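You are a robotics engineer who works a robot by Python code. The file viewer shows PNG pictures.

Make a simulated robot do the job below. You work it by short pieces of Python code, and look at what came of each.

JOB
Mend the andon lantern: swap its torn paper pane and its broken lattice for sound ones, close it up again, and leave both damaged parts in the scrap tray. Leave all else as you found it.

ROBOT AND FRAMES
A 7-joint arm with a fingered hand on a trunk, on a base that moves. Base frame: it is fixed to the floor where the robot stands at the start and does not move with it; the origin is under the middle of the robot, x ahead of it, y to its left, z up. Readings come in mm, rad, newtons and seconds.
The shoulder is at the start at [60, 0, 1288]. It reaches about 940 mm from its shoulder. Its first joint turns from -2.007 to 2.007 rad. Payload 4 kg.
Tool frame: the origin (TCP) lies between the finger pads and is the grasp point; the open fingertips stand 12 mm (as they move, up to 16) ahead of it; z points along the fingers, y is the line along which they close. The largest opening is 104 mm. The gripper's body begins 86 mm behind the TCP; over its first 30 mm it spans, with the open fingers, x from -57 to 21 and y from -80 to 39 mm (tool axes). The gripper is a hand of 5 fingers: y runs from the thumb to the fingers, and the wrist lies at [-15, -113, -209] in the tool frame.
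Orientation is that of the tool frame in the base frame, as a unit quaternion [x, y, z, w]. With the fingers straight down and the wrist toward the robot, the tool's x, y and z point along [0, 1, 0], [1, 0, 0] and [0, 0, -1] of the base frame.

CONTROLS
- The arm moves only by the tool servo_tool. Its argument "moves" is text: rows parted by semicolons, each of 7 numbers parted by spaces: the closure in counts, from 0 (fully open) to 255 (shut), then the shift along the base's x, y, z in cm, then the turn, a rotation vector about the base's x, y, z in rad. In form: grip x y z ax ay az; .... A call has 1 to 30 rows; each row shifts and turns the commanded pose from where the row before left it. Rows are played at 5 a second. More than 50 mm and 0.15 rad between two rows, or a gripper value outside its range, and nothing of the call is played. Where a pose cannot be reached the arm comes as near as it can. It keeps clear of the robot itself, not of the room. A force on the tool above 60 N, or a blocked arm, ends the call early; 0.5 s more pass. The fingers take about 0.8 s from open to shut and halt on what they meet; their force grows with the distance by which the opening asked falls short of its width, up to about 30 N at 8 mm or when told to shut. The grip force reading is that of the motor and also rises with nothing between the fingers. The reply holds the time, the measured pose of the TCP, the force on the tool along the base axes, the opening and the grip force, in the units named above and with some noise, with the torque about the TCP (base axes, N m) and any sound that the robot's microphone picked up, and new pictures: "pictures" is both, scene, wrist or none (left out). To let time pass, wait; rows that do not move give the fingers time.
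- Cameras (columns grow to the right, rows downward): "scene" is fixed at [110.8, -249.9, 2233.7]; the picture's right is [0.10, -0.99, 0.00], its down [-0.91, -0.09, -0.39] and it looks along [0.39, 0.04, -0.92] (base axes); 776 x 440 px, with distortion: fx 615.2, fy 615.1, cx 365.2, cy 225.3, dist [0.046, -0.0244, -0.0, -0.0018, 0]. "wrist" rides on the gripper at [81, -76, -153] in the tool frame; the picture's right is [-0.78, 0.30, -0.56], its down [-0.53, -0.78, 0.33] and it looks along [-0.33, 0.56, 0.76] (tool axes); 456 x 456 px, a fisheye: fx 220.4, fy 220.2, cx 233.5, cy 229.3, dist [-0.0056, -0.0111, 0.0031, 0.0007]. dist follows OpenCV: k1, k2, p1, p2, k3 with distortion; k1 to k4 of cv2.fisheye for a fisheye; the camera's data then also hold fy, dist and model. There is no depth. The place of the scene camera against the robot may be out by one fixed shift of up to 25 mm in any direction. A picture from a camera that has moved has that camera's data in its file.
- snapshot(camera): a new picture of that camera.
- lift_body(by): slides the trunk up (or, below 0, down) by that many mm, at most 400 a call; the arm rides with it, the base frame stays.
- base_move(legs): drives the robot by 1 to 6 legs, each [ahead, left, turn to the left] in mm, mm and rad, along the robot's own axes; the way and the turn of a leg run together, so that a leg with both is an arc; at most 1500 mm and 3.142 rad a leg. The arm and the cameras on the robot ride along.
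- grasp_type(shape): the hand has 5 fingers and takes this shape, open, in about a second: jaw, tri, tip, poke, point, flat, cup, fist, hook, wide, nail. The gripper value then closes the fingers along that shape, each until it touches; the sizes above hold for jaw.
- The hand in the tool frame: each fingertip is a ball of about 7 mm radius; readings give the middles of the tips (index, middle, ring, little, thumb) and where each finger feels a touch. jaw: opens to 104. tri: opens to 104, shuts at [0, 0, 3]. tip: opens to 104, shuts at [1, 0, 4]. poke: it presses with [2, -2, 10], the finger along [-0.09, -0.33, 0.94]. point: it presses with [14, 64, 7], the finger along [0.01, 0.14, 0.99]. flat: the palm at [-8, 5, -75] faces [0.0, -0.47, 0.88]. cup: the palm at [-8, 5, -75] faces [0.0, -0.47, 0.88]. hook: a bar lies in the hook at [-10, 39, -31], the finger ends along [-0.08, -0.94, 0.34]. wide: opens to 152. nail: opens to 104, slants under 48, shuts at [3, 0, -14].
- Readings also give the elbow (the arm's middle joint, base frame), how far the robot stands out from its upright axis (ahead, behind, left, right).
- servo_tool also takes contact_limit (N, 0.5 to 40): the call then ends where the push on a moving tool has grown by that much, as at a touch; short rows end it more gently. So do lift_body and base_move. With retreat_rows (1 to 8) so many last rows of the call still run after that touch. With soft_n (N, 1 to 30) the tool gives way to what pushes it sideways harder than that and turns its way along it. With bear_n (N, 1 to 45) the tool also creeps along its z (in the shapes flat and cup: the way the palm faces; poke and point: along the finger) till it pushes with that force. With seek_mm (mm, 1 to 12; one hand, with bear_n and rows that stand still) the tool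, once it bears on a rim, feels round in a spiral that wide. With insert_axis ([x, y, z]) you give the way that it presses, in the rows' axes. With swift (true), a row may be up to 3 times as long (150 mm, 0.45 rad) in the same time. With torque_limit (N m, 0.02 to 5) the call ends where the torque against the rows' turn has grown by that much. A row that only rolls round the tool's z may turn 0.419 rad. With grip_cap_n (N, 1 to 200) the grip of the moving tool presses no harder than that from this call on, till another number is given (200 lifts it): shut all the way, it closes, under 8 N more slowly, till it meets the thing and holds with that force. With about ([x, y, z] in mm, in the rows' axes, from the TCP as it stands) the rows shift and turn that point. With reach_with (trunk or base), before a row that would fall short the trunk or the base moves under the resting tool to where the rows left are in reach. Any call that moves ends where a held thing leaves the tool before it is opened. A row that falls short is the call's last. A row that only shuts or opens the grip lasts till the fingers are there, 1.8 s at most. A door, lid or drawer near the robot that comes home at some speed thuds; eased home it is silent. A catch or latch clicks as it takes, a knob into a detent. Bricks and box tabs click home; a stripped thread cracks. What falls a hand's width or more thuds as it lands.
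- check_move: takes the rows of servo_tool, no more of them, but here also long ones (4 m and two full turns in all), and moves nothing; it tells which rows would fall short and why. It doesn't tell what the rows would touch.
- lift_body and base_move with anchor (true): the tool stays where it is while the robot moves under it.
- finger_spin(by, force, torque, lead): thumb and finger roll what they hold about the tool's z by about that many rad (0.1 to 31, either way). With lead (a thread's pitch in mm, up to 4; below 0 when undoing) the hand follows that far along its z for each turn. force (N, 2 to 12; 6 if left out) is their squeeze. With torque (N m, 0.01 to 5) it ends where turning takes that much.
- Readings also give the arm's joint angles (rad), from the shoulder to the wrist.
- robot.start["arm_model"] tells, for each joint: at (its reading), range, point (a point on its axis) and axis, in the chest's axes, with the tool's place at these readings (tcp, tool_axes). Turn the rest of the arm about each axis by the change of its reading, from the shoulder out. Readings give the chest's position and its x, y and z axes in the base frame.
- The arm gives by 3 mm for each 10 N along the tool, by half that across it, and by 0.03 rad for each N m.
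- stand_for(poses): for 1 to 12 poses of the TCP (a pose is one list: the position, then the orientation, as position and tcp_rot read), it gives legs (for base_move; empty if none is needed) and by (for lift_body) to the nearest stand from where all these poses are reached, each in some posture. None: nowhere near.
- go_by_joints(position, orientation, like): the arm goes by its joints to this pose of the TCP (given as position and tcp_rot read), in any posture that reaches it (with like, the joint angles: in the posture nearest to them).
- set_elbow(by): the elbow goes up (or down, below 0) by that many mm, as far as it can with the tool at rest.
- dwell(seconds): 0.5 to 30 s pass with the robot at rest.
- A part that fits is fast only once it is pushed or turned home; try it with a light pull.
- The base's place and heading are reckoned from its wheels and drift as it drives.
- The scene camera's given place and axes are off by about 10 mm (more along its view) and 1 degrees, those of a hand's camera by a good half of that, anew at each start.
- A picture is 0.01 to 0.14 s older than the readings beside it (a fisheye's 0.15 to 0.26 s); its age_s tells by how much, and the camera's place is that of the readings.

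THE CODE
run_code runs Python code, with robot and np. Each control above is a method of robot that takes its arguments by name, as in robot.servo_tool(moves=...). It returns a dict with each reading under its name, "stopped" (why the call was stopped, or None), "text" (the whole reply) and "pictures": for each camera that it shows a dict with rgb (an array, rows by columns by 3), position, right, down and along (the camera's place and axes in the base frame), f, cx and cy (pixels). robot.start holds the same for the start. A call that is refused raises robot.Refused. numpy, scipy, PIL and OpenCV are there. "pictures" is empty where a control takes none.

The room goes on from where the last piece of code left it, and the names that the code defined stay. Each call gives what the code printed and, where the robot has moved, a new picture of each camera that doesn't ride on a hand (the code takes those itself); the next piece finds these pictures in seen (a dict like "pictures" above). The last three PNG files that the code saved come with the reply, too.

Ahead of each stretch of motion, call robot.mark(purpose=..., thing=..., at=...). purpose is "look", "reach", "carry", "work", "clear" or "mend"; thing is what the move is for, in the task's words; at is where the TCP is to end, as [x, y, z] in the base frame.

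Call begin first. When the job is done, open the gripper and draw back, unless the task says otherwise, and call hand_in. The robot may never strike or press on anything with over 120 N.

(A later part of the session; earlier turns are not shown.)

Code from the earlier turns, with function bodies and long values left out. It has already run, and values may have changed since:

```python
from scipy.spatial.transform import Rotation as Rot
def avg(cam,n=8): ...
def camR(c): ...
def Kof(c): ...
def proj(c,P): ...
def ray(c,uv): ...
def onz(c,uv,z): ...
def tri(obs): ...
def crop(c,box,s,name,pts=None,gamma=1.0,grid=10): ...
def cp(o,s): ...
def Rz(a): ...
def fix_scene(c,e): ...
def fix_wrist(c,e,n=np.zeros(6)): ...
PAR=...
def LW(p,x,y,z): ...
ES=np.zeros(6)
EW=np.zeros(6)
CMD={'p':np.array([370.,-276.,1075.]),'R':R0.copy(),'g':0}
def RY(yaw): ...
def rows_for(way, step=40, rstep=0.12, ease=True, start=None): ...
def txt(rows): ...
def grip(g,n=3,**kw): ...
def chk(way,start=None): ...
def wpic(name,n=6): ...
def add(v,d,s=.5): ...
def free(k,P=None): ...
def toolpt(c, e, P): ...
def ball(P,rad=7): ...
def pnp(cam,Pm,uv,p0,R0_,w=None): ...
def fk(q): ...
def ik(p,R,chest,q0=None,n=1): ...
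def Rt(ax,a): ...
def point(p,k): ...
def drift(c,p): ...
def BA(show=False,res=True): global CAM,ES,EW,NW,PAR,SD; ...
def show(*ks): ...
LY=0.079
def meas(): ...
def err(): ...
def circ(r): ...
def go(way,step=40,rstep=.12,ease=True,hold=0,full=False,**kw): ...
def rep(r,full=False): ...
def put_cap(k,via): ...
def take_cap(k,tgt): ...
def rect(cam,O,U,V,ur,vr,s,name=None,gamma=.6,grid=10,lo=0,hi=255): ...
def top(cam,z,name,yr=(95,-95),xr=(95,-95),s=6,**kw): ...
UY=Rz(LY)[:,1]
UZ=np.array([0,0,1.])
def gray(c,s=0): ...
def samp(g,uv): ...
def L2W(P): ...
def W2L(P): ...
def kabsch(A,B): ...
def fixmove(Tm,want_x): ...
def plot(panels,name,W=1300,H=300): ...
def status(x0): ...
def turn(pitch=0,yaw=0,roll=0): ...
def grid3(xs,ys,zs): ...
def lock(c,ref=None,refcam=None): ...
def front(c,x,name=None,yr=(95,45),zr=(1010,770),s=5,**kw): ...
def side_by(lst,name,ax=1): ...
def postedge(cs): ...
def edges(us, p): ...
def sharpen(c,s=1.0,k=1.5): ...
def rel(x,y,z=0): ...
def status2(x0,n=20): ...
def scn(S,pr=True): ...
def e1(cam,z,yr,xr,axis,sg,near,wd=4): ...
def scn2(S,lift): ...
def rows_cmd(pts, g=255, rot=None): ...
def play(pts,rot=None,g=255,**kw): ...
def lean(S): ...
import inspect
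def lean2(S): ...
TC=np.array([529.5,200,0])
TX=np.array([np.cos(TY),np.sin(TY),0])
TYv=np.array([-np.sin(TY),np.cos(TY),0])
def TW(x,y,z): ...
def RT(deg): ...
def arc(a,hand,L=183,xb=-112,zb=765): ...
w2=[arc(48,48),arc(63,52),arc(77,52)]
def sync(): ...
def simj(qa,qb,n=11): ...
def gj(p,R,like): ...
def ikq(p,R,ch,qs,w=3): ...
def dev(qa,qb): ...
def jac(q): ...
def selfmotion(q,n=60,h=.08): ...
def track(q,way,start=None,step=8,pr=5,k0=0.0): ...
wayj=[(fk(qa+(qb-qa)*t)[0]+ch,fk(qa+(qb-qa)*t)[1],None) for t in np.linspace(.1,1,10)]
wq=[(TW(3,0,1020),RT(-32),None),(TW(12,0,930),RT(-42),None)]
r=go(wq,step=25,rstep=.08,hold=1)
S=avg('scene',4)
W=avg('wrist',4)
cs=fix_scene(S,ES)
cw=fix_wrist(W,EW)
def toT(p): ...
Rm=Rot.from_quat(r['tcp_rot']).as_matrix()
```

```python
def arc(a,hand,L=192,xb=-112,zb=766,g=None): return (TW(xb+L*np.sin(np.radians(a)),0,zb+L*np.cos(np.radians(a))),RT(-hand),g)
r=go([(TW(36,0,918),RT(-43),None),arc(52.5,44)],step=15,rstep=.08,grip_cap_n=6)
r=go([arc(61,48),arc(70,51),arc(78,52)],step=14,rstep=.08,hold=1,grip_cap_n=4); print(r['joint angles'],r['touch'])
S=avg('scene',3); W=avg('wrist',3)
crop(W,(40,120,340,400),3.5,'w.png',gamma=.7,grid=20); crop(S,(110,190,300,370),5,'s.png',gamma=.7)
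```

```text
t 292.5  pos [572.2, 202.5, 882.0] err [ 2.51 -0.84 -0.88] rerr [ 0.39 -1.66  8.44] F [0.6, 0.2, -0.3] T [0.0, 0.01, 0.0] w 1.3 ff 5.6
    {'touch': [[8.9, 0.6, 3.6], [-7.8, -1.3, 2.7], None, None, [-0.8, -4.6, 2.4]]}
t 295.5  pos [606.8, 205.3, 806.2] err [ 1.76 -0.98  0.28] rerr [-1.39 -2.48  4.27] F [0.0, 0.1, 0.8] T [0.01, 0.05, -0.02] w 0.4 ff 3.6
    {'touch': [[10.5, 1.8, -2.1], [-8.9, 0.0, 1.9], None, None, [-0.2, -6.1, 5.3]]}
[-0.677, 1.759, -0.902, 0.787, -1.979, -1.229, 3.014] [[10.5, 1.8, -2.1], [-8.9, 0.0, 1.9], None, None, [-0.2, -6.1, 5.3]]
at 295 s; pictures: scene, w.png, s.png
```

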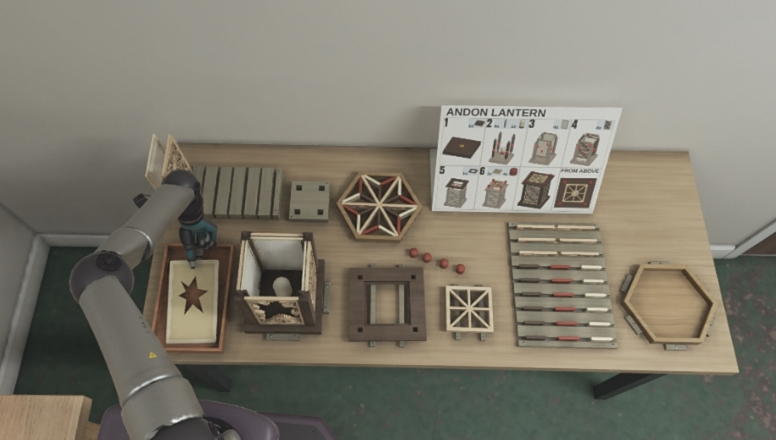

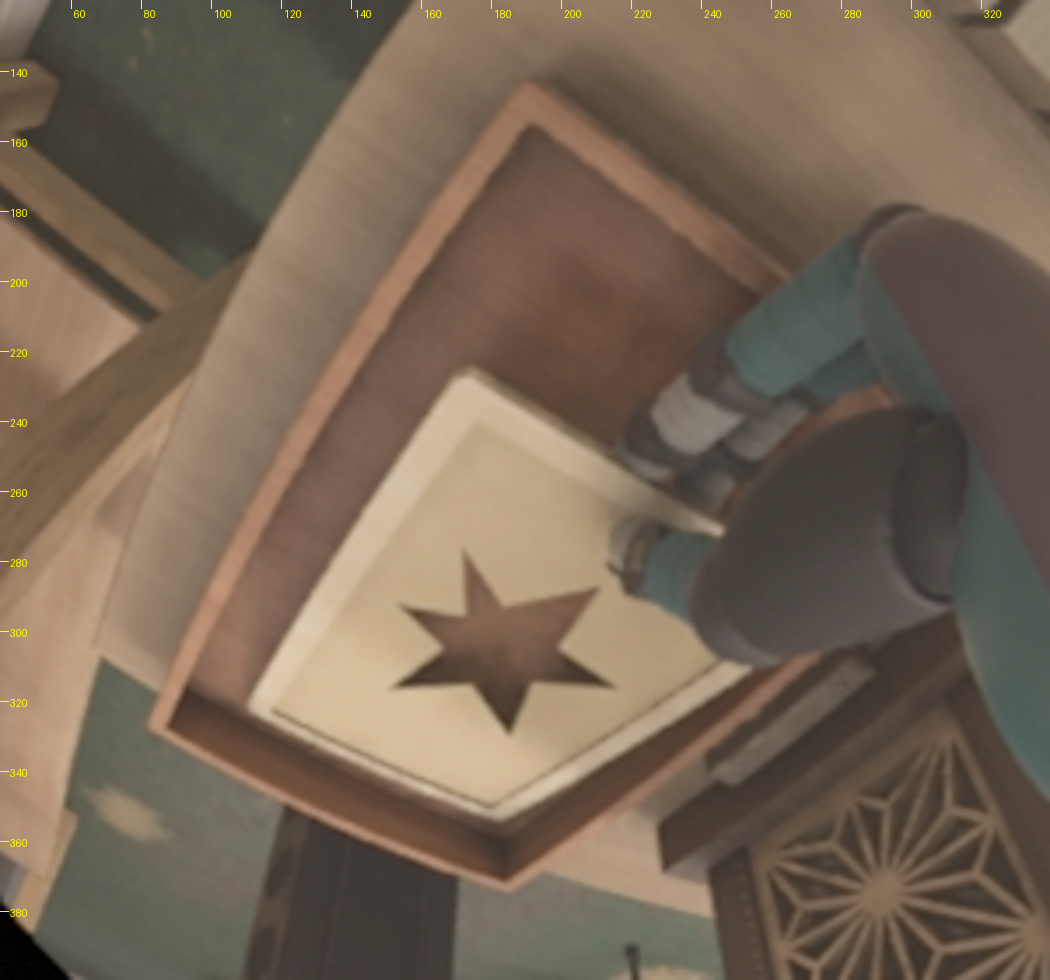

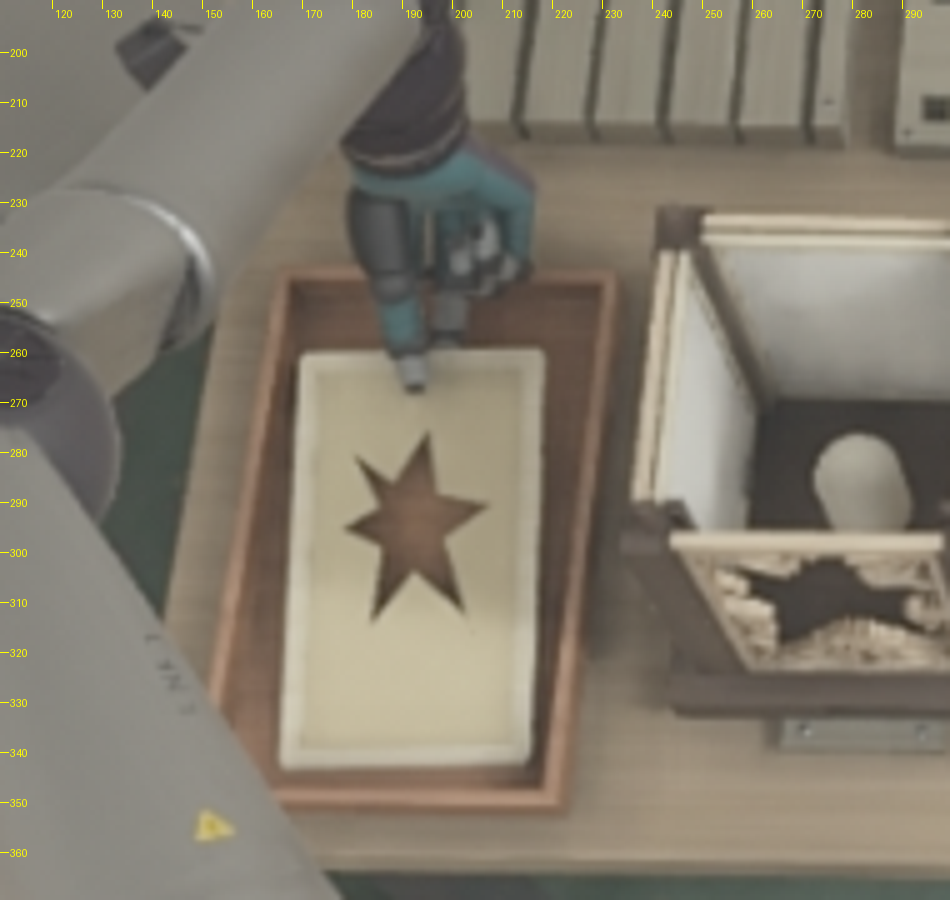

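```python
robot.mark(purpose='clear',thing='torn paper pane',at=list(TW(88,0,808)))
r=go([(TW(80,0,806),None,205),(TW(90,0,809),RT(-50),180)],step=6,hold=2); print(r['touch'])
S=avg('scene',3); crop(S,(110,190,300,370),5,'s.png',gamma=.7)
ch=np.array(r['chest position']); print(ch)
RL=Rot.from_rotvec(UY*-0.04).as_matrix()@RY(LY)
wl=[(TW(85,0,900),RT(-40),None),(TW(20,-50,1050),RT(-12),None),(LW(PAR,-69,20,1045),RL,None),(LW(PAR,-69,-1,1010),RL,None),(LW(PAR,-69,-1,975),RL,None),(LW(PAR,-69,-1,1185),RL,None),(LW(PAR,-10,10,1190),RT(-4),None),(TW(10,-30,1170),RT(-12),None),(TW(5,0,1050),RT(-25),None),(TW(36,0,918),RT(-43),None),arc(78,52)]
for k0 in (0,.01): print(k0); track(r['joint angles'],wl,pr=10,k0=k0)
```

```text
t 297.2  pos [620.5, 207.1, 814.2] err [ 1.31 -0.36  5.2 ] rerr [ -5.31 -19.04   1.02] F [-7.3, -1.6, 18.2] T [-0.14, -0.65, -0.07] w 30.1 ff 0.0
    {'mean force': [-5.27, -0.44, 14.59], 'touch': [None, [-7.6, 47.1, -18.3], None, None, None]}
[None, [-7.6, 47.1, -18.3], None, None, None]
[  82.8    0.9 1284.3]
0
[615. 207. 889.] [-0.87  1.57 -1.03  1.16 -1.84 -1.15  2.84] e 0.0 elbow [ 368.  268. 1286.]
[590. 185. 960.] [-1.05  1.35 -1.08  1.6  -1.72 -0.96  2.59] e 0.0 elbow [ 310.  298. 1362.]
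[ 561.  159. 1031.] [-1.23  1.14 -1.18  1.95 -1.56 -0.79  2.32] e 0.0 elbow [ 248.  301. 1430.]
[ 530.   99. 1048.] [-1.25  1.07 -1.23  2.21 -1.23 -0.77  1.88] e 0.0 elbow [ 238.  293. 1452.]
[ 497.   26. 1046.] [-1.12  1.15 -1.26  2.42 -0.9  -1.01  1.45] e 0.0 elbow [ 282.  288. 1428.]
[ 484.  -27. 1007.] [-0.86  1.32 -1.12  2.44 -0.66 -1.25  1.2 ] e 0.0 elbow [ 362.  258. 1373.]
[ 484.  -27. 1023.] [-0.88  1.27 -1.18  2.46 -0.73 -1.24  1.22] e 0.0 elbow [ 355.  259. 1388.]
[ 484.  -27. 1103.] [-1.01  1.08 -1.51  2.47 -1.1  -1.19  1.37] e 0.0 elbow [ 306.  262. 1450.]
[ 484.  -27. 1183.] [-1.16  0.98 -1.85  2.41 -1.45 -1.21  1.59] e 0.0 elbow [ 256.  268. 1480.]
[ 542.    6. 1188.] [-1.15  1.05 -1.74  2.16 -1.56 -1.19  1.9 ] e 0.0 elbow [ 266.  277. 1460.]
[ 542.   86. 1179.] [-1.34  1.14 -1.74  2.11 -1.62 -1.18  2.18] e 0.0 elbow [ 215.  310. 1431.]
[ 542.  165. 1171.] [-1.46  1.22 -1.71  1.99 -1.68 -1.2   2.45] e 0.0 elbow [ 177.  328. 1406.]
[ 537.  189. 1098.] [-1.41  1.31 -1.53  1.92 -1.64 -1.2   2.52] e 0.0 elbow [ 197.  335. 1376.]
[ 541.  201. 1020.] [-1.29  1.42 -1.36  1.77 -1.61 -1.22  2.59] e 0.0 elbow [ 238.  333. 1338.]
[560. 203. 942.] [-1.1   1.56 -1.24  1.49 -1.63 -1.28  2.69] e 0.0 elbow [ 299.  314. 1289.]
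[584. 205. 866.] [-0.92  1.71 -1.17  1.15 -1.66 -1.32  2.82] e 0.0 elbow [ 352.  277. 1234.]
[605. 206. 806.] [-0.73  1.86 -1.17  0.78 -1.69 -1.35  2.99] e 0.0 elbow [ 392.  225. 1186.]
0.01
[615. 207. 889.] [-0.87  1.58 -1.05  1.16 -1.81 -1.16  2.83] e 0.0 elbow [ 366.  270. 1282.]
[590. 185. 960.] [-1.07  1.38 -1.11  1.6  -1.69 -0.99  2.58] e 0.0 elbow [ 307.  302. 1352.]
[ 561.  159. 1031.] [-1.25  1.18 -1.21  1.95 -1.53 -0.83  2.32] e 0.0 elbow [ 245.  308. 1418.]
[ 530.   99. 1048.] [-1.26  1.09 -1.24  2.21 -1.23 -0.79  1.89] e 0.0 elbow [ 237.  296. 1447.]
[ 497.   26. 1046.] [-1.11  1.13 -1.25  2.42 -0.9  -0.99  1.44] e 0.0 elbow [ 282.  285. 1434.]
[ 484.  -27. 1007.] [-0.84  1.27 -1.1   2.44 -0.67 -1.22  1.16] e 0.0 elbow [ 365.  250. 1388.]
[ 484.  -27. 1023.] [-0.84  1.19 -1.14  2.46 -0.74 -1.18  1.15] e 0.0 elbow [ 358.  244. 1414.]
[ 484.  -27. 1103.] [-0.99  0.93 -1.44  2.47 -1.12 -1.05  1.3 ] e 0.0 elbow [ 295.  236. 1494.]
[ 484.  -27. 1183.] [-1.23  0.8  -1.81  2.41 -1.52 -1.02  1.57] e 0.0 elbow [ 226.  237. 1529.]
[ 542.    6. 1188.] [-1.17  0.88 -1.67  2.16 -1.66 -1.02  1.9 ] e 0.0 elbow [ 245.  249. 1509.]
[ 542.   86. 1179.] [-1.36  0.97 -1.66  2.11 -1.72 -1.02  2.19] e 0.0 elbow [ 201.  285. 1481.]
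[ 542.  165. 1171.] [-1.48  1.07 -1.62  1.99 -1.78 -1.06  2.48] e 0.0 elbow [ 170.  307. 1452.]
[ 537.  189. 1098.] [-1.39  1.17 -1.43  1.92 -1.74 -1.07  2.54] e 0.0 elbow [ 198.  319. 1420.]
[ 541.  201. 1020.] [-1.26  1.3  -1.26  1.77 -1.72 -1.1   2.6 ] e 0.0 elbow [ 246.  322. 1378.]
[560. 203. 942.] [-1.07  1.47 -1.13  1.49 -1.75 -1.18  2.7 ] e 0.0 elbow [ 310.  306. 1321.]
[584. 205. 866.] [-0.89  1.65 -1.07  1.15 -1.77 -1.25  2.83] e 0.0 elbow [ 362.  272. 1256.]
[605. 206. 806.] [-0.71  1.82 -1.08  0.78 -1.79 -1.31  3.  ] e 0.0 elbow [ 398.  223. 1198.]
at 297 s; pictures: scene, s.png
```

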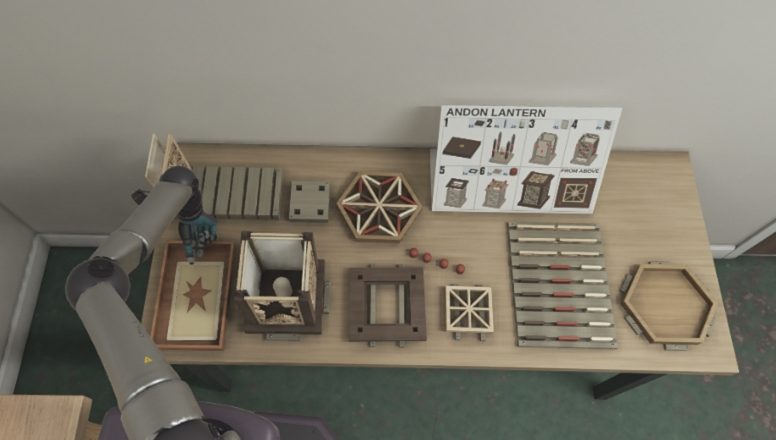

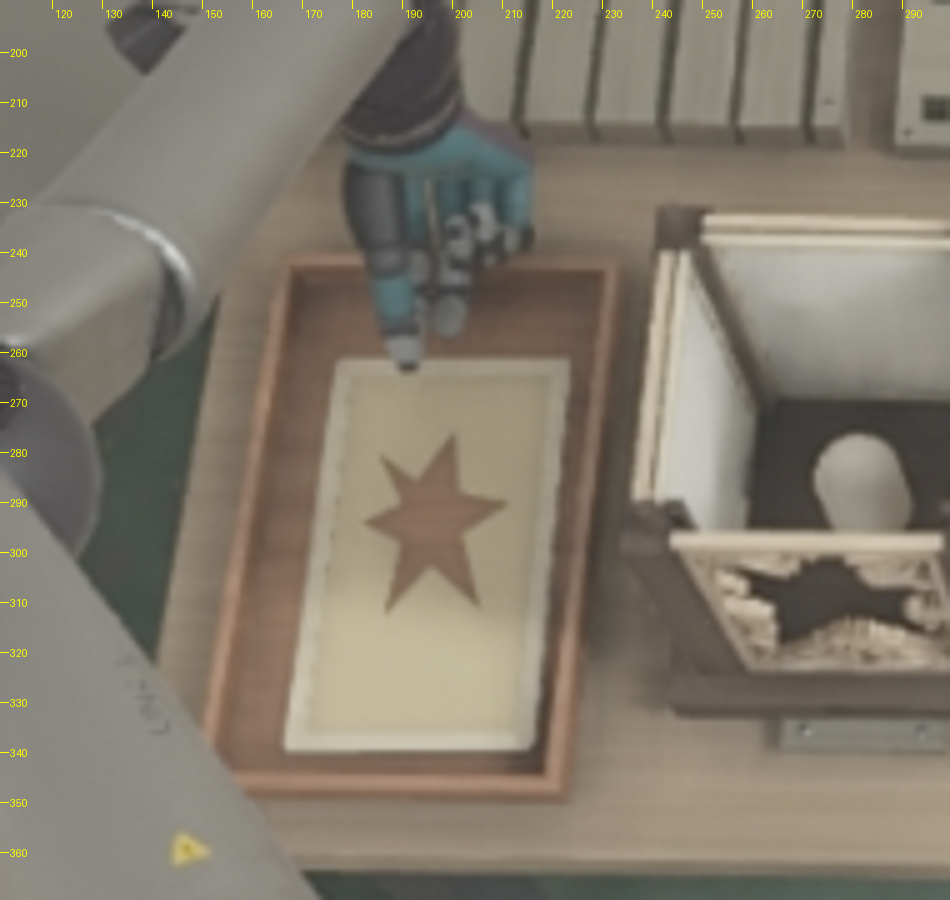

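```python
robot.mark(purpose='reach',thing='broken lattice',at=list(LW(PAR,-69,-1.5,975)))
wl=[(TW(88,0,835),RT(-49),None),(TW(80,0,920),RT(-38),None),(TW(25,-40,1050),RT(-12),195),(LW(PAR,-69,25,1052),RL,None),(LW(PAR,-69,-1.5,1035),RL,None),(LW(PAR,-69,-1.5,1005),RL,None)]
r=go(wl,step=35,rstep=.11,hold=1); print(r['joint angles'],r['elbow'],r['fingertips'])
S=avg('scene',3); W=avg('wrist',4); lean(S)
crop(W,(110,130,290,340),5,'w.png',gamma=.7)
track(r['joint angles'],[(LW(PAR,-69,-1,975),RL,None),(LW(PAR,-69,-1,1185),RL,None),(LW(PAR,-10,10,1190),RT(-4),None),(TW(10,-30,1170),RT(-12),None),(TW(5,0,1050),RT(-25),None),(TW(36,0,918),RT(-43),None),arc(78,50)],pr=12,k0=0)
```

```text
t 301.4  pos [485.6, -28.7, 1006.2] err [ 1.32 -0.76  1.2 ] rerr [-0.27  1.78  1.63] F [-0.1, 0.2, -0.1] T [0.01, 0.0, -0.01] w 24.3 ff 0.2
[-0.85, 1.304, -1.117, 2.447, -0.665, -1.248, 1.18] [364.7, 253.5, 1372.0] [[8.6, 19.0, 3.6], [-9.9, 19.0, 2.4], [-24.8, -7.2, -55.7], [-36.9, -8.1, -61.2], [0.1, -19.6, 2.4]]
near R post lean -0.6 far R post lean -0.8
[ 484.  -27. 1041.] [-0.9   1.21 -1.24  2.47 -0.81 -1.21  1.23] e 0.0 elbow [ 346.  257. 1409.]
[ 484.  -27. 1137.] [-1.08  1.   -1.64  2.45 -1.26 -1.16  1.45] e 0.0 elbow [ 280.  261. 1474.]
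[ 530.  -15. 1189.] [-1.12  0.99 -1.75  2.22 -1.54 -1.18  1.79] e 0.0 elbow [ 270.  265. 1476.]
[ 542.   71. 1181.] [-1.31  1.1  -1.73  2.12 -1.62 -1.16  2.12] e 0.0 elbow [ 222.  303. 1443.]
[ 542.  166. 1171.] [-1.47  1.2  -1.7   1.99 -1.69 -1.18  2.46] e 0.0 elbow [ 175.  326. 1412.]
[ 536.  193. 1082.] [-1.39  1.31 -1.48  1.9  -1.64 -1.18  2.54] e 0.0 elbow [ 202.  334. 1375.]
[549. 202. 989.] [-1.21  1.46 -1.29  1.66 -1.63 -1.23  2.62] e 0.0 elbow [ 264.  327. 1324.]
[573. 204. 896.] [-0.99  1.64 -1.18  1.3  -1.66 -1.29  2.76] e 0.0 elbow [ 332.  294. 1260.]
[605. 206. 806.] [-0.76  1.84 -1.15  0.83 -1.69 -1.31  2.96] e 0.0 elbow [ 386.  234. 1191.]
at 301 s; pictures: scene, w.png
```

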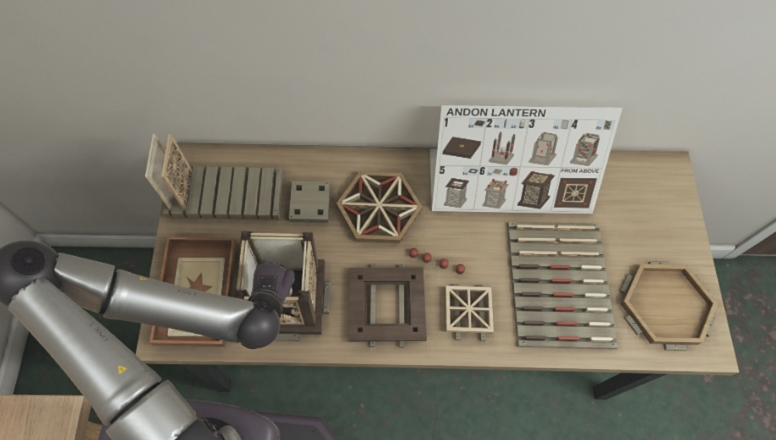

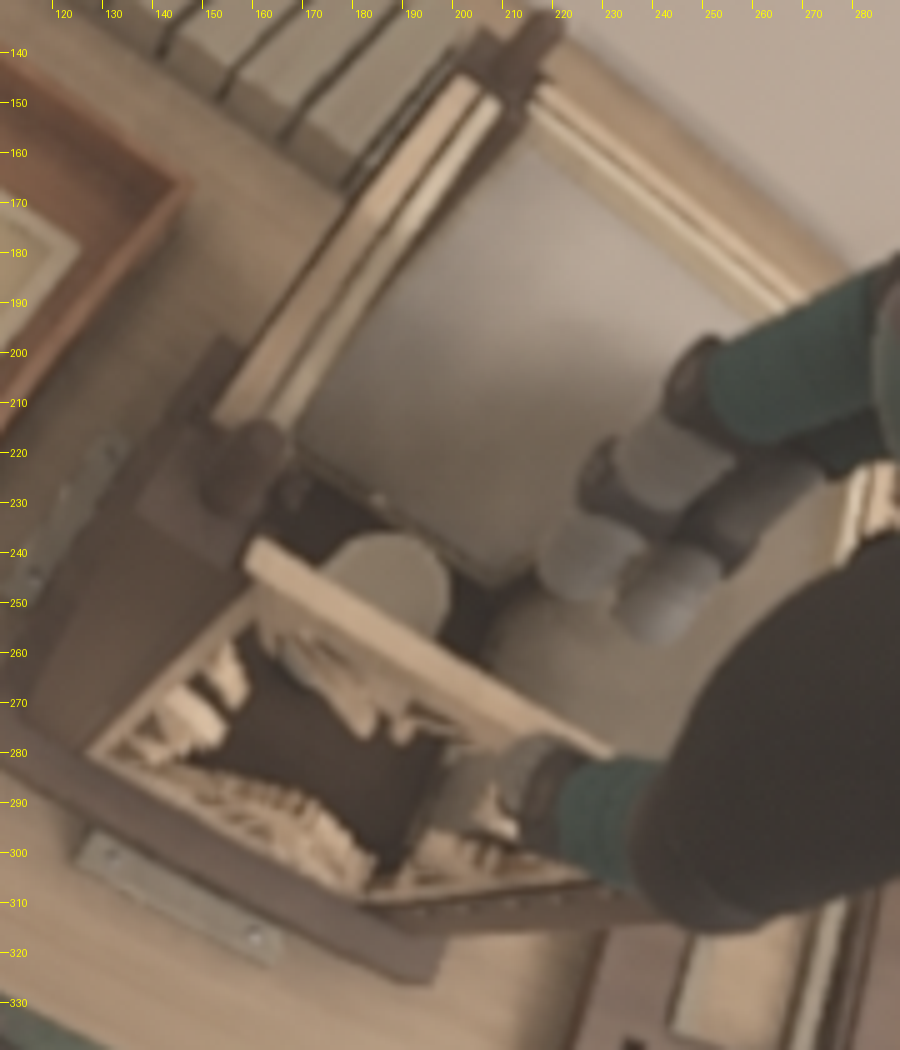

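```python
r=go([(LW(PAR,-70.5,-1.5,973),None,222)],step=12,grip_cap_n=5)
r=grip(255,n=3,grip_cap_n=5); print(r['touch']); P7=meas()
W7=avg('wrist',8); S=avg('scene',3); lean(S)
crop(W7,(110,130,290,340),5,'w.png',gamma=.7)
```

```text
t 302.7  pos [482.5, -27.5, 974.0] err [-0.28  0.56  1.  ] rerr [-0.27  1.78  1.63] F [-0.5, 0.6, 0.1] T [-0.01, 0.04, 0.01] w 14.8 ff 0.0
    {'touch': [None, None, None, None, [0.3, -3.3, 1.9]]}
t 304.4  pos [482.7, -27.5, 974.3] err [-0.08  0.56  1.3 ] rerr [-0.27  1.78  1.63] F [0.6, -1.1, 0.2] T [0.0, 0.0, -0.02] w 5.2 ff 4.8
    {'mean force': [-0.08, 0.11, 0.14], 'touch': [[7.9, -1.5, 3.3], [-8.1, -0.6, 3.0], None, None, [-0.3, -7.2, 3.5]]}
   tips [[8.0, 5.1, 4.0], [-9.0, 5.6, 2.8], [-25.1, -7.1, -61.3], [-35.9, -8.0, -66.5], [0.3, -12.5, 2.4]]
[[7.9, -1.5, 3.3], [-8.1, -0.6, 3.0], None, None, [-0.3, -7.2, 3.5]]
near R post lean 19.2 far R post lean -0.8
at 304 s; pictures: scene, w.png
```

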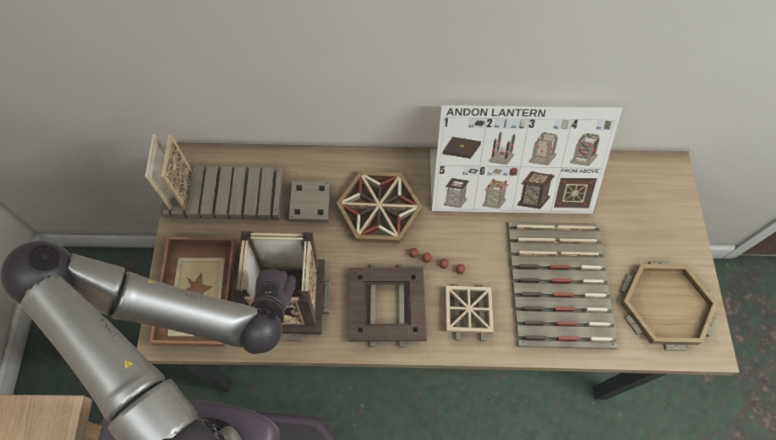

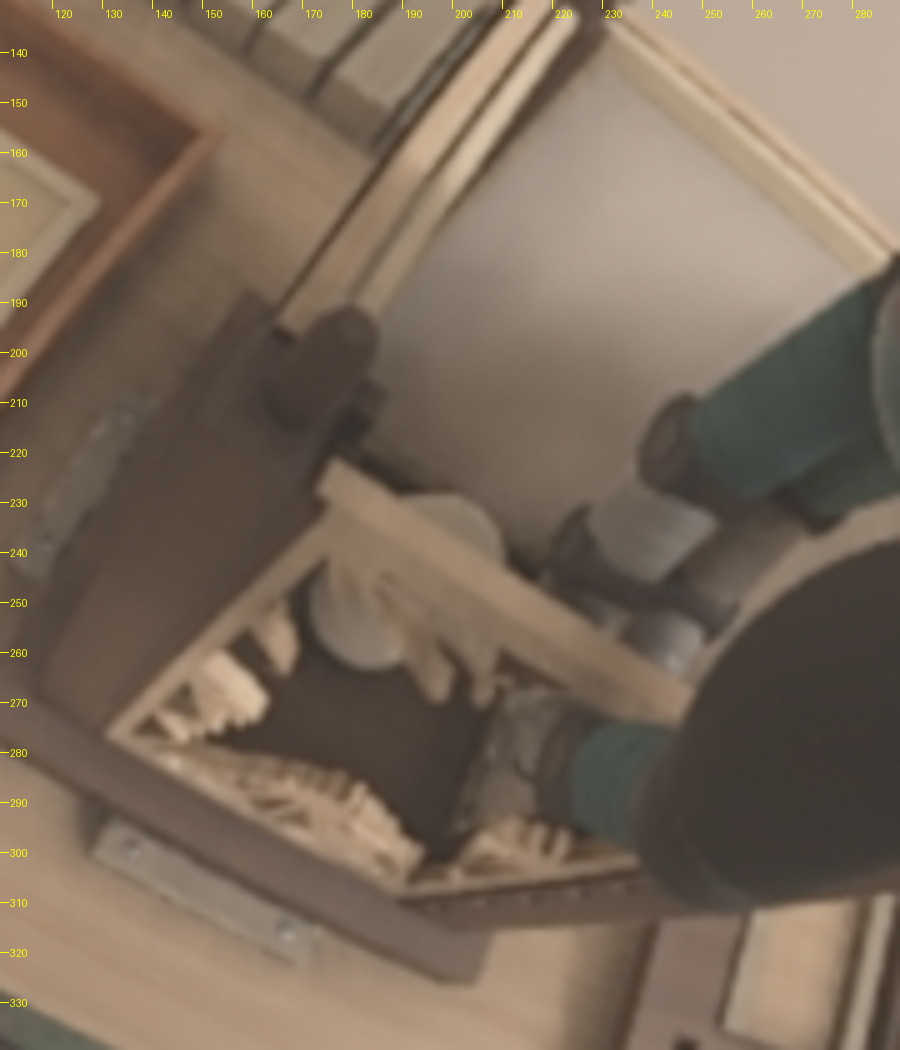

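```python
robot.mark(purpose='carry',thing='broken lattice',at=list(arc(78,50)[0]))
r=go([(LW(PAR,-68.3,-1.5,977),None,None),(LW(PAR,-68.3,-1.5,985),None,None)],step=5,hold=2)
W=avg('wrist',4); S=avg('scene',3); lean(S)
crop(W,(110,130,290,340),5,'w.png',gamma=.7); crop(S,(225,215,345,350),6,'s.png',gamma=.7)
```

```text
t 306.3  pos [486.0, -28.6, 985.9] err [ 1.03 -0.72  0.9 ] rerr [-0.27  1.78  1.63] F [-1.0, -0.5, -0.5] T [0.0, -0.01, 0.01] w 4.4 ff 5.3
    {'mean force': [-0.08, 0.06, -0.27], 'touch': [[7.7, -0.5, 3.6], [-9.5, -0.6, 2.5], None, None, [0.0, -6.6, 2.8]]}
near R post lean 1.0 far R post lean -0.8
at 306 s; pictures: scene, w.png, s.png
```

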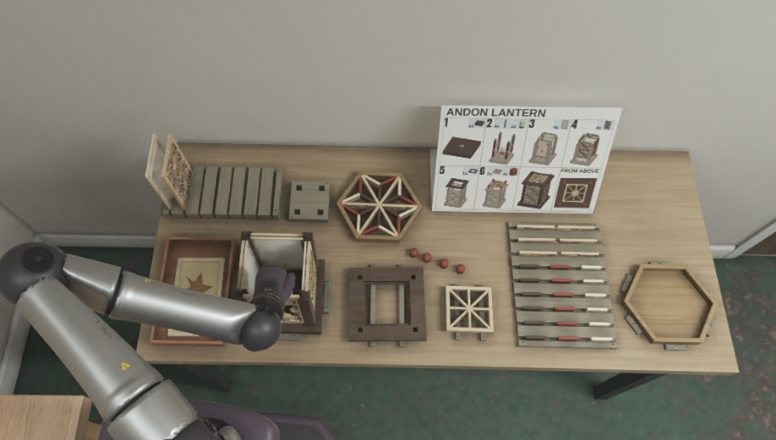

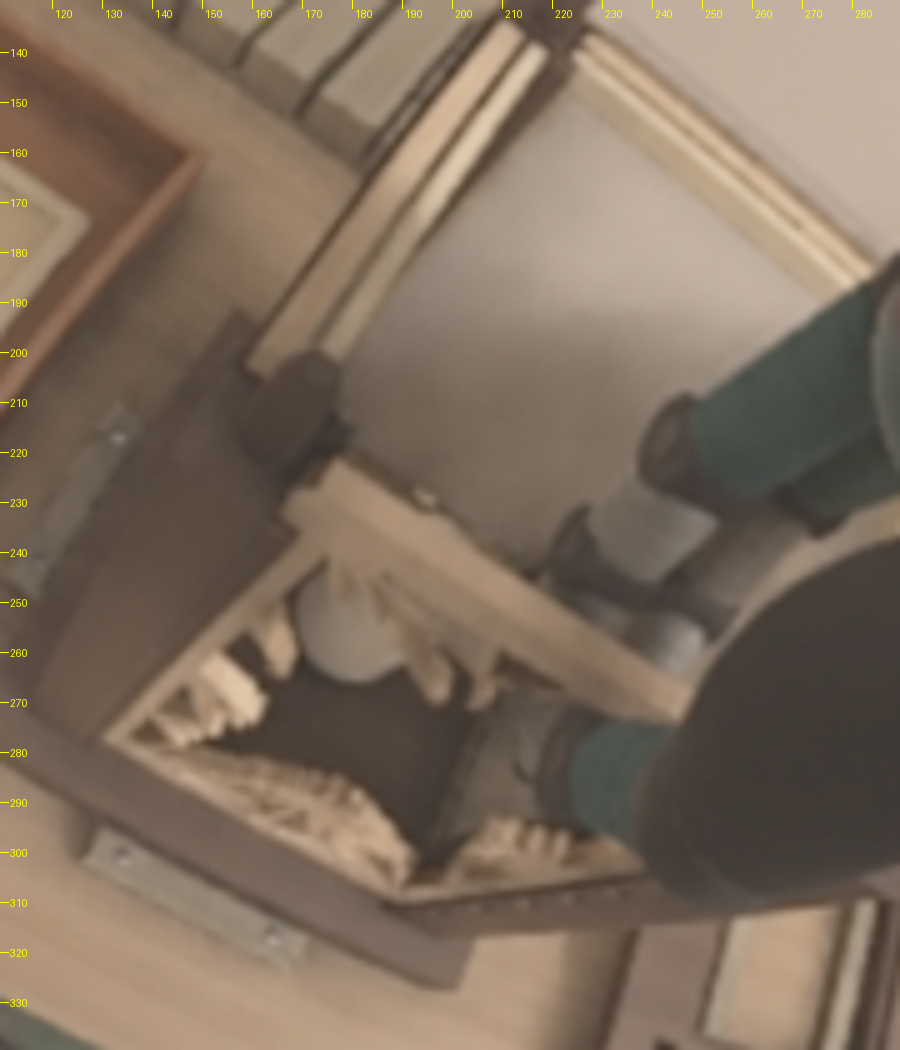

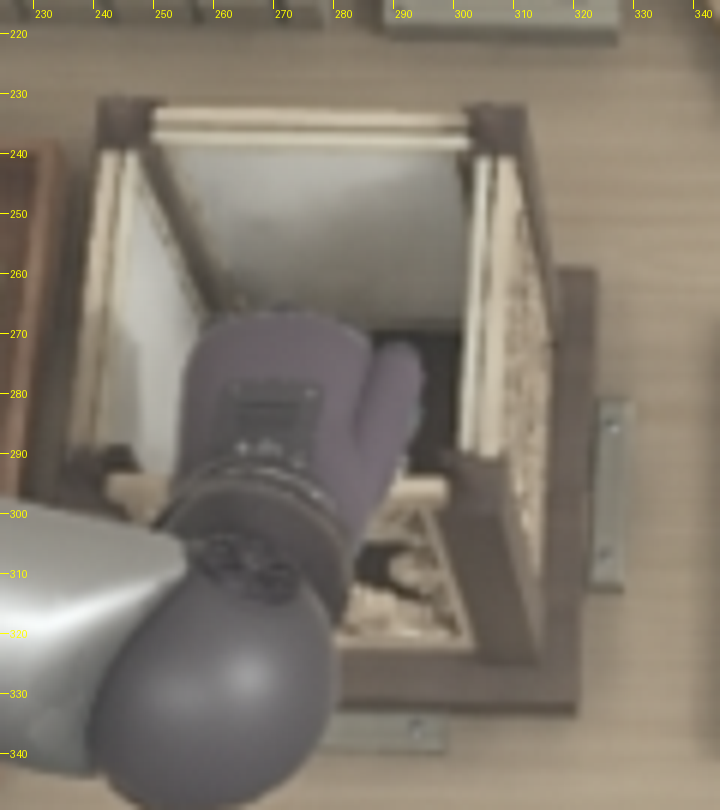

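```python
r=go([(LW(PAR,-68.8,-1.5,1000),None,None),(LW(PAR,-68.8,-1.5,1164),None,None)],step=14,hold=2); print(r['joint angles'],r['elbow'],r['fingertips'])
W8=avg('wrist',12); S8=avg('scene',8); P8=meas(); lean(S8)
crop(W8,(90,200,270,340),7,'w.png',gamma=.7); crop(S8,(215,205,345,350),7,'s.png',gamma=.7)
track(r['joint angles'],[(LW(PAR,-69,-1,1195),RL,None),(LW(PAR,-10,10,1200),RT(-4),None),(TW(10,-30,1180),RT(-12),None),(TW(5,0,1050),RT(-25),None),(TW(36,0,918),RT(-43),None),arc(78,50)],pr=12,k0=0)
cs=fix_scene(S8,ES)
```

```text
t 309.8  pos [485.5, -27.2, 1164.5] err [1.02 0.72 0.5 ] rerr [-1.74  3.13  1.61] F [0.2, 0.6, -0.2] T [0.03, 0.02, -0.02] w 4.4 ff 5.1
    {'mean force': [0.23, 0.17, -0.53], 'touch': [[7.7, -1.2, 4.3], [-9.0, -1.2, 2.7], None, None, [-0.3, -6.7, 3.1]]}
[-1.138, 0.981, -1.777, 2.431, -1.386, -1.189, 1.532] [265.5, 262.9, 1479.4] [[7.7, 4.0, 3.5], [-9.0, 5.6, 2.8], [-24.9, -4.5, -63.6], [-37.3, -6.1, -68.3], [0.2, -13.2, 1.8]]
near R post lean -0.6 far R post lean -0.8
[ 542.   -7. 1199.] [-1.12  1.02 -1.77  2.15 -1.59 -1.21  1.87] e 0.0 elbow [ 272.  269. 1468.]
[ 542.   88. 1189.] [-1.35  1.13 -1.77  2.09 -1.65 -1.2   2.2 ] e 0.0 elbow [ 212.  310. 1433.]
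[ 541.  174. 1168.] [-1.46  1.23 -1.7   1.97 -1.69 -1.22  2.49] e 0.0 elbow [ 177.  329. 1402.]
[ 536.  195. 1074.] [-1.38  1.34 -1.48  1.88 -1.62 -1.21  2.55] e 0.0 elbow [ 205.  336. 1363.]
[551. 202. 981.] [-1.2   1.49 -1.3   1.64 -1.61 -1.25  2.63] e 0.0 elbow [ 269.  326. 1313.]
[576. 204. 889.] [-0.98  1.67 -1.19  1.27 -1.64 -1.31  2.77] e 0.0 elbow [ 335.  291. 1250.]
[605. 206. 806.] [-0.76  1.85 -1.17  0.83 -1.67 -1.32  2.96] e 0.0 elbow [ 385.  234. 1188.]
at 310 s; pictures: scene, w.png, s.png
```

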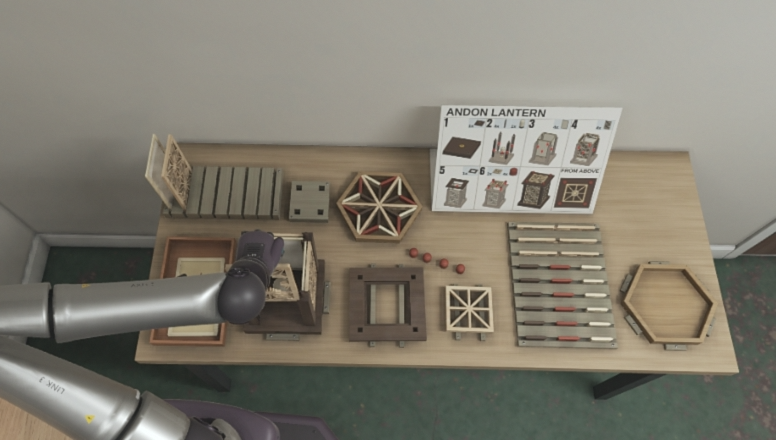

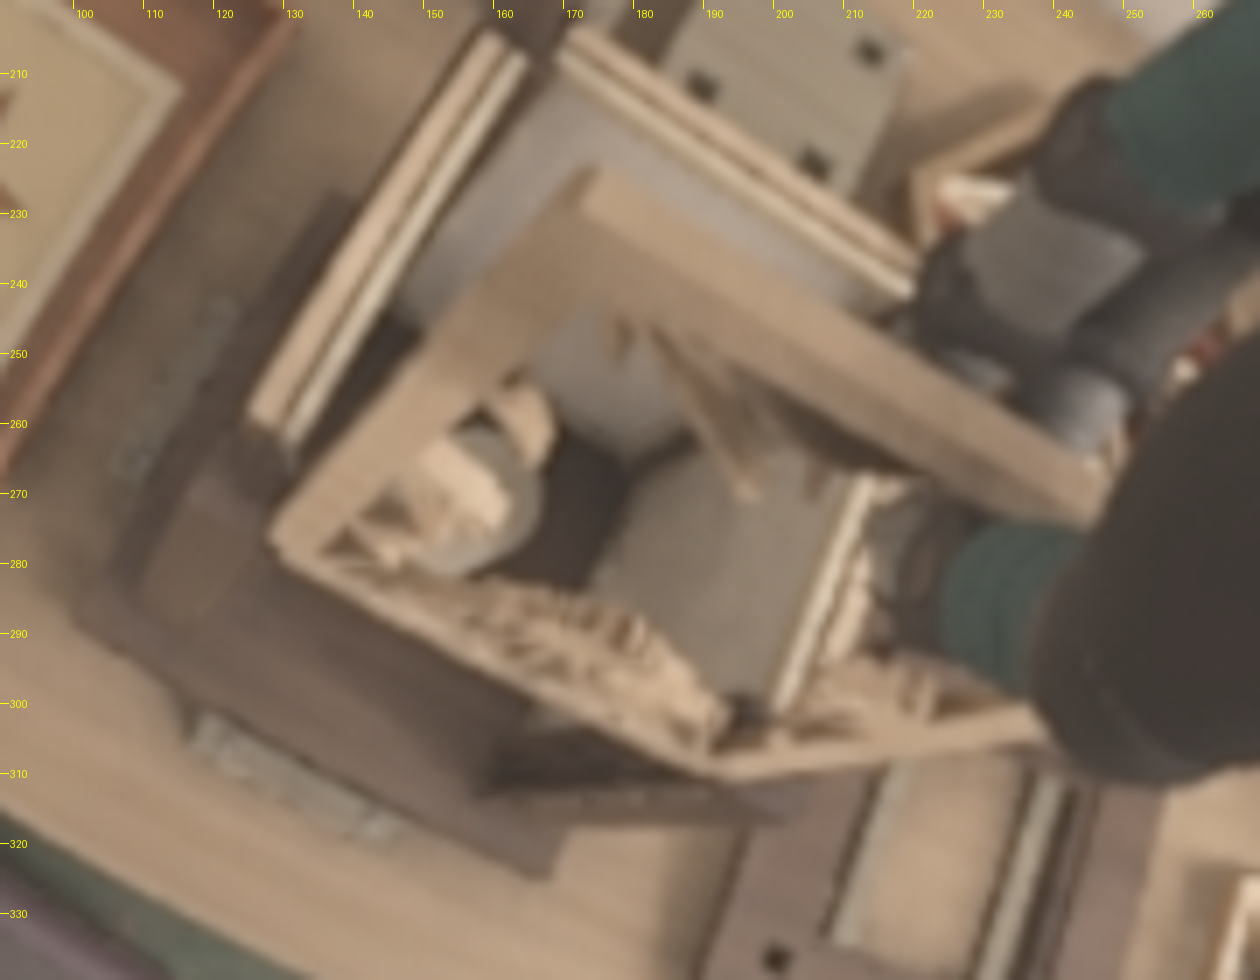

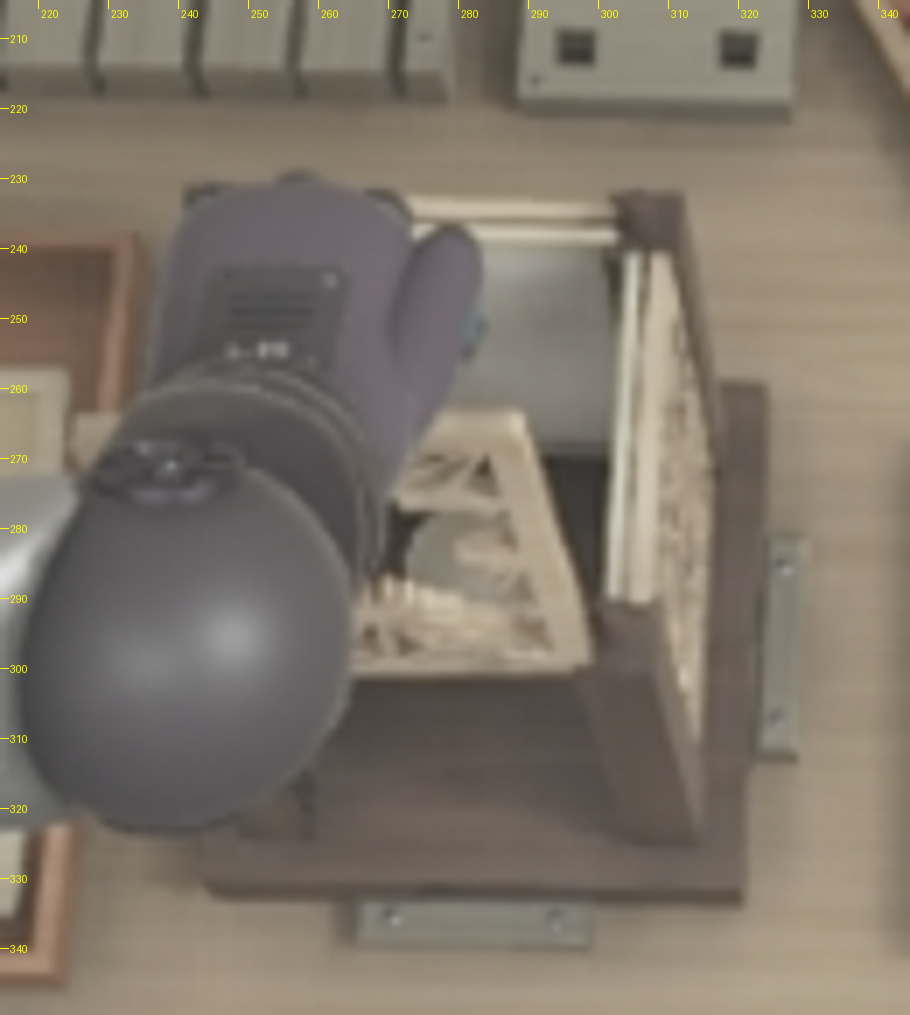

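```python
d=np.mean([onz(cs,a,785)[0]-onz(cs,b,785)[0] for a,b in (((234.5,238),(233,244)),((224.5,345.5),(223.5,351.5)))],0); print(d)
TC=TC+np.array([d[0],d[1],0])
r=go([(LW(PAR,-68.8,-1.5,1204),None,None)],step=14)
r=go([(LW(PAR,-45,60,1208),RT(-3),None),(TW(-5,-30,1180),RT(-10),None),(TW(0,0,1060),RT(-25),None),(TW(25,0,935),RT(-42),None)],step=30,rstep=.09,hold=1,grip_cap_n=12); print(r['joint angles'],r['touch'])
S=avg('scene',4); W=avg('wrist',4); lean(S); scn(S)
crop(W,(40,120,340,400),3.5,'w.png',gamma=.7,grid=20); crop(S,(130,190,345,370),5,'s.png',gamma=.7)
```

```text
[15.34 -0.16  0.  ]
t 311.0  pos [484.7, -28.3, 1206.1] err [ 0.22 -0.38  2.1 ] rerr [-0.27  1.78  1.63] F [-0.1, -0.1, 0.1] T [-0.03, 0.01, -0.02] w 4.4 ff 4.8
    {'touch': [[7.0, -0.7, 3.0], [-8.5, -1.4, 2.1], None, None, [-0.1, -7.6, 3.2]]}
t 315.3  pos [571.2, 200.6, 935.3] err [ 1.45 -1.31  0.3 ] rerr [-1.77 -0.49  7.09] F [0.8, -0.6, -0.2] T [-0.03, -0.02, -0.02] w 1.1 ff 12.0
    {'touch': [[9.2, -1.3, 3.5], [-9.3, -1.6, 3.0], None, None, [0.6, -7.1, 2.8]]}
[-1.061, 1.578, -1.248, 1.426, -1.649, -1.326, 2.704] [[9.2, -1.3, 3.5], [-9.3, -1.6, 3.0], None, None, [0.6, -7.1, 2.8]]
near R post lean -0.5 far R post lean -0.8
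{'Llat_end': 57.21, 'Lpap_end': 57.12, 'FLpost': 79.04, 'FRpost': 78.6, 'Rlat_end': 57.42, 'Rpap_end': 57.64, 'Llat_outf': 74.87, 'Rpap_inf': -61.27, 'Llat_outn': 75.21, 'Rpap_inn': -61.02}
at 315 s; pictures: scene, w.png, s.png
```

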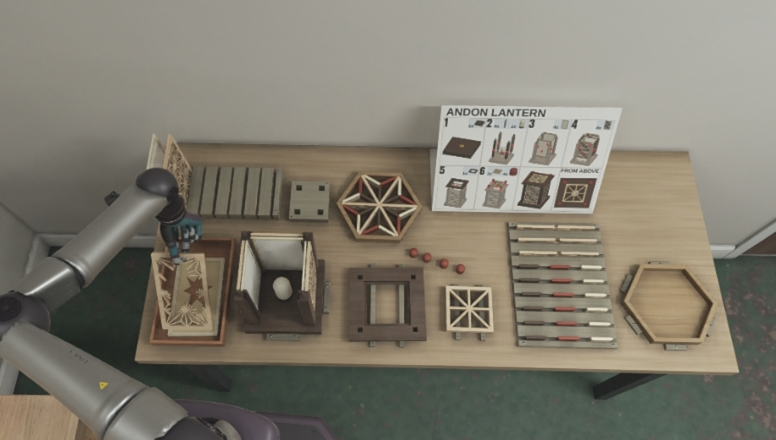

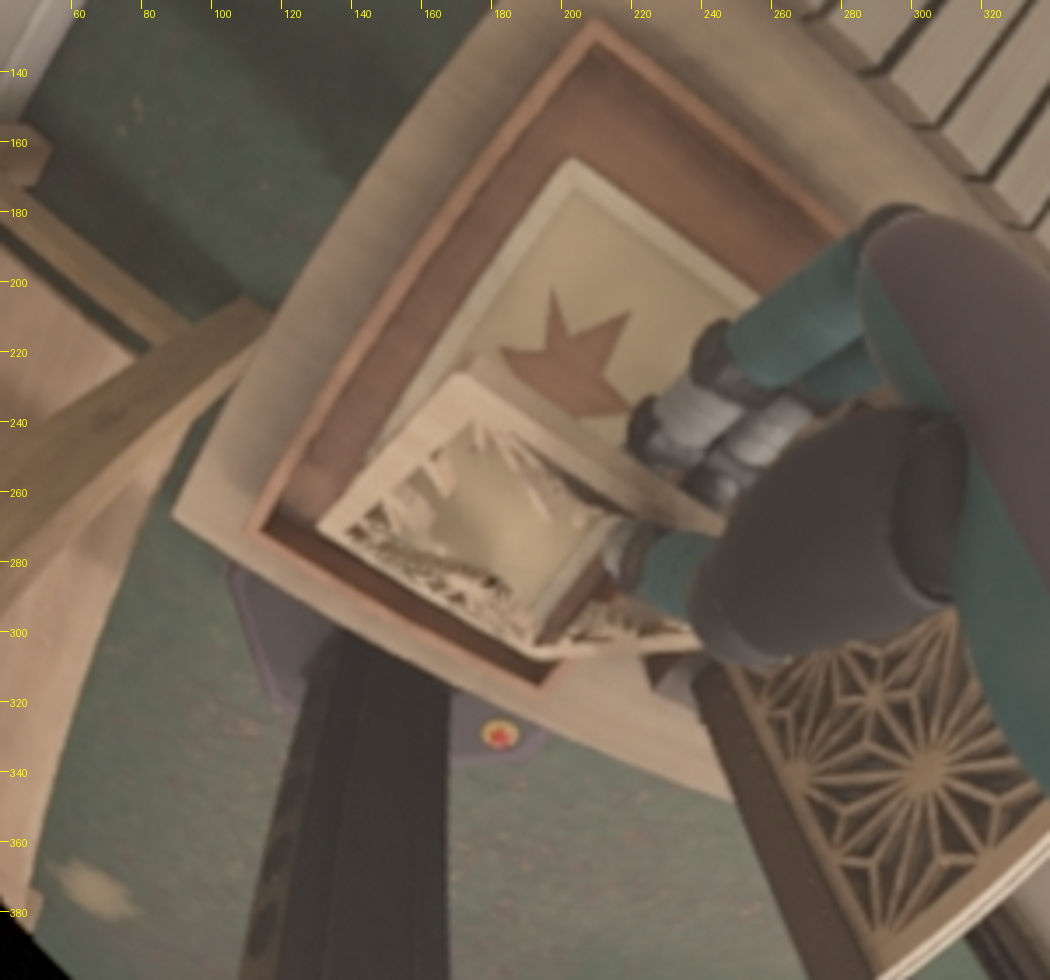

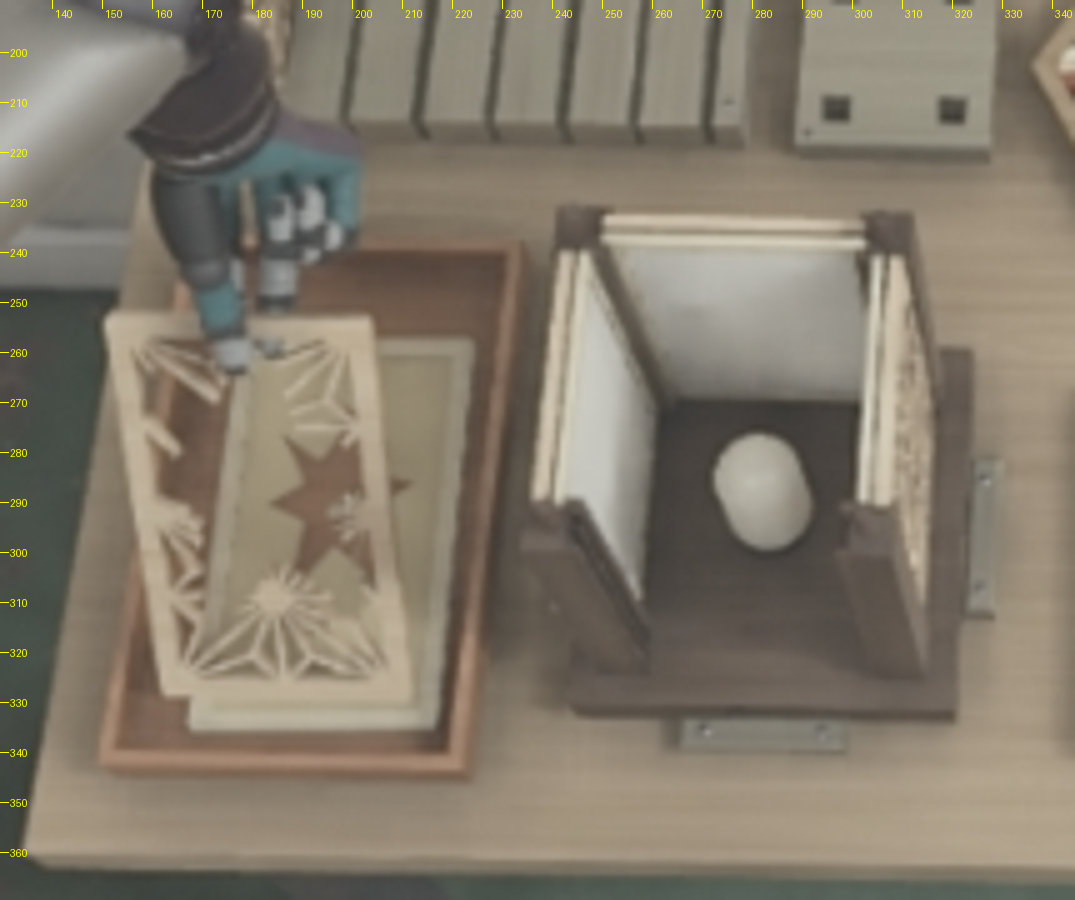

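```python
cs=fix_scene(S,ES); cw=fix_wrist(W,EW)
B=[tri([(cs,a),(cw,b)])[0] for a,b in (((162,328.5),(130,270)),((212,329.5),(193,308)))]; print([toT(p) for p in B])
Lb=np.linalg.norm(np.mean(B,0)-meas()); print(Lb)
A=lambda a,h,g=None: arc(a,h,L=Lb,xb=-110,zb=771,g=g)
robot.mark(purpose='carry',thing='broken lattice',at=list(A(76.5,49)[0]))
r=go([A(44,44),A(54,47)],step=15,rstep=.08,grip_cap_n=7)
r=go([A(66,49),A(76.5,49)],step=14,rstep=.08,grip_cap_n=4); print(r['touch'])
robot.mark(purpose='clear',thing='broken lattice',at=list(A(76.5,49)[0]+TX*18+UZ*5))
p=CMD['p'].copy()
r=go([(p+TX*6,None,215),(p+TX*18+UZ*5,None,205)],step=6,hold=1,contact_limit=5); print(r['touch'])
S=avg('scene',3); crop(S,(130,190,345,370),5,'s.png',gamma=.7)
```

```text
[array([-102.24,   57.65,  798.21]), array([-104.18,  -60.2 ,  802.4 ])]
187.0950172494214
t 317.1  pos [586.3, 202.2, 881.2] err [ 0.24 -1.06  0.23] rerr [-2.61 -6.54  6.21] F [0.3, 0.2, -0.5] T [-0.01, -0.02, 0.02] w 1.1 ff 6.7
    {'touch': [[8.9, -1.4, 3.8], [-9.2, 0.4, 3.5], None, None, [-0.7, -7.2, 3.1]]}
t 319.1  pos [617.0, 205.2, 814.6] err [ 0.48 -0.6  -0.08] rerr [-1.16  1.74 -0.09] F [0.4, -0.1, 0.1] T [-0.04, 0.04, 0.0] w 2.0 ff 4.0
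    {'touch': [[9.0, 1.2, 0.6], [-8.0, 1.3, 2.3], None, None, [0.1, -7.2, 5.0]]}
[[9.0, 1.2, 0.6], [-8.0, 1.3, 2.3], None, None, [0.1, -7.2, 5.0]]
t 321.0  pos [636.2, 206.2, 818.8] err [ 1.74 -1.09 -0.88] rerr [-1.62 -1.44 -1.38] F [-0.1, 0.4, -0.2] T [-0.02, -0.01, 0.0] w 21.0 ff 0.1
Traceback (most recent call last):
  File "code109", line 10, in <module>
    r=go([(p+TX*6,None,215),(p+TX*18+UZ*5,None,205)],step=6,hold=1,contact_limit=5); print(r['touch'])
                                                                                           ~^^^^^^^^^
KeyError: 'touch'
at 321 s; pictures: scene
```

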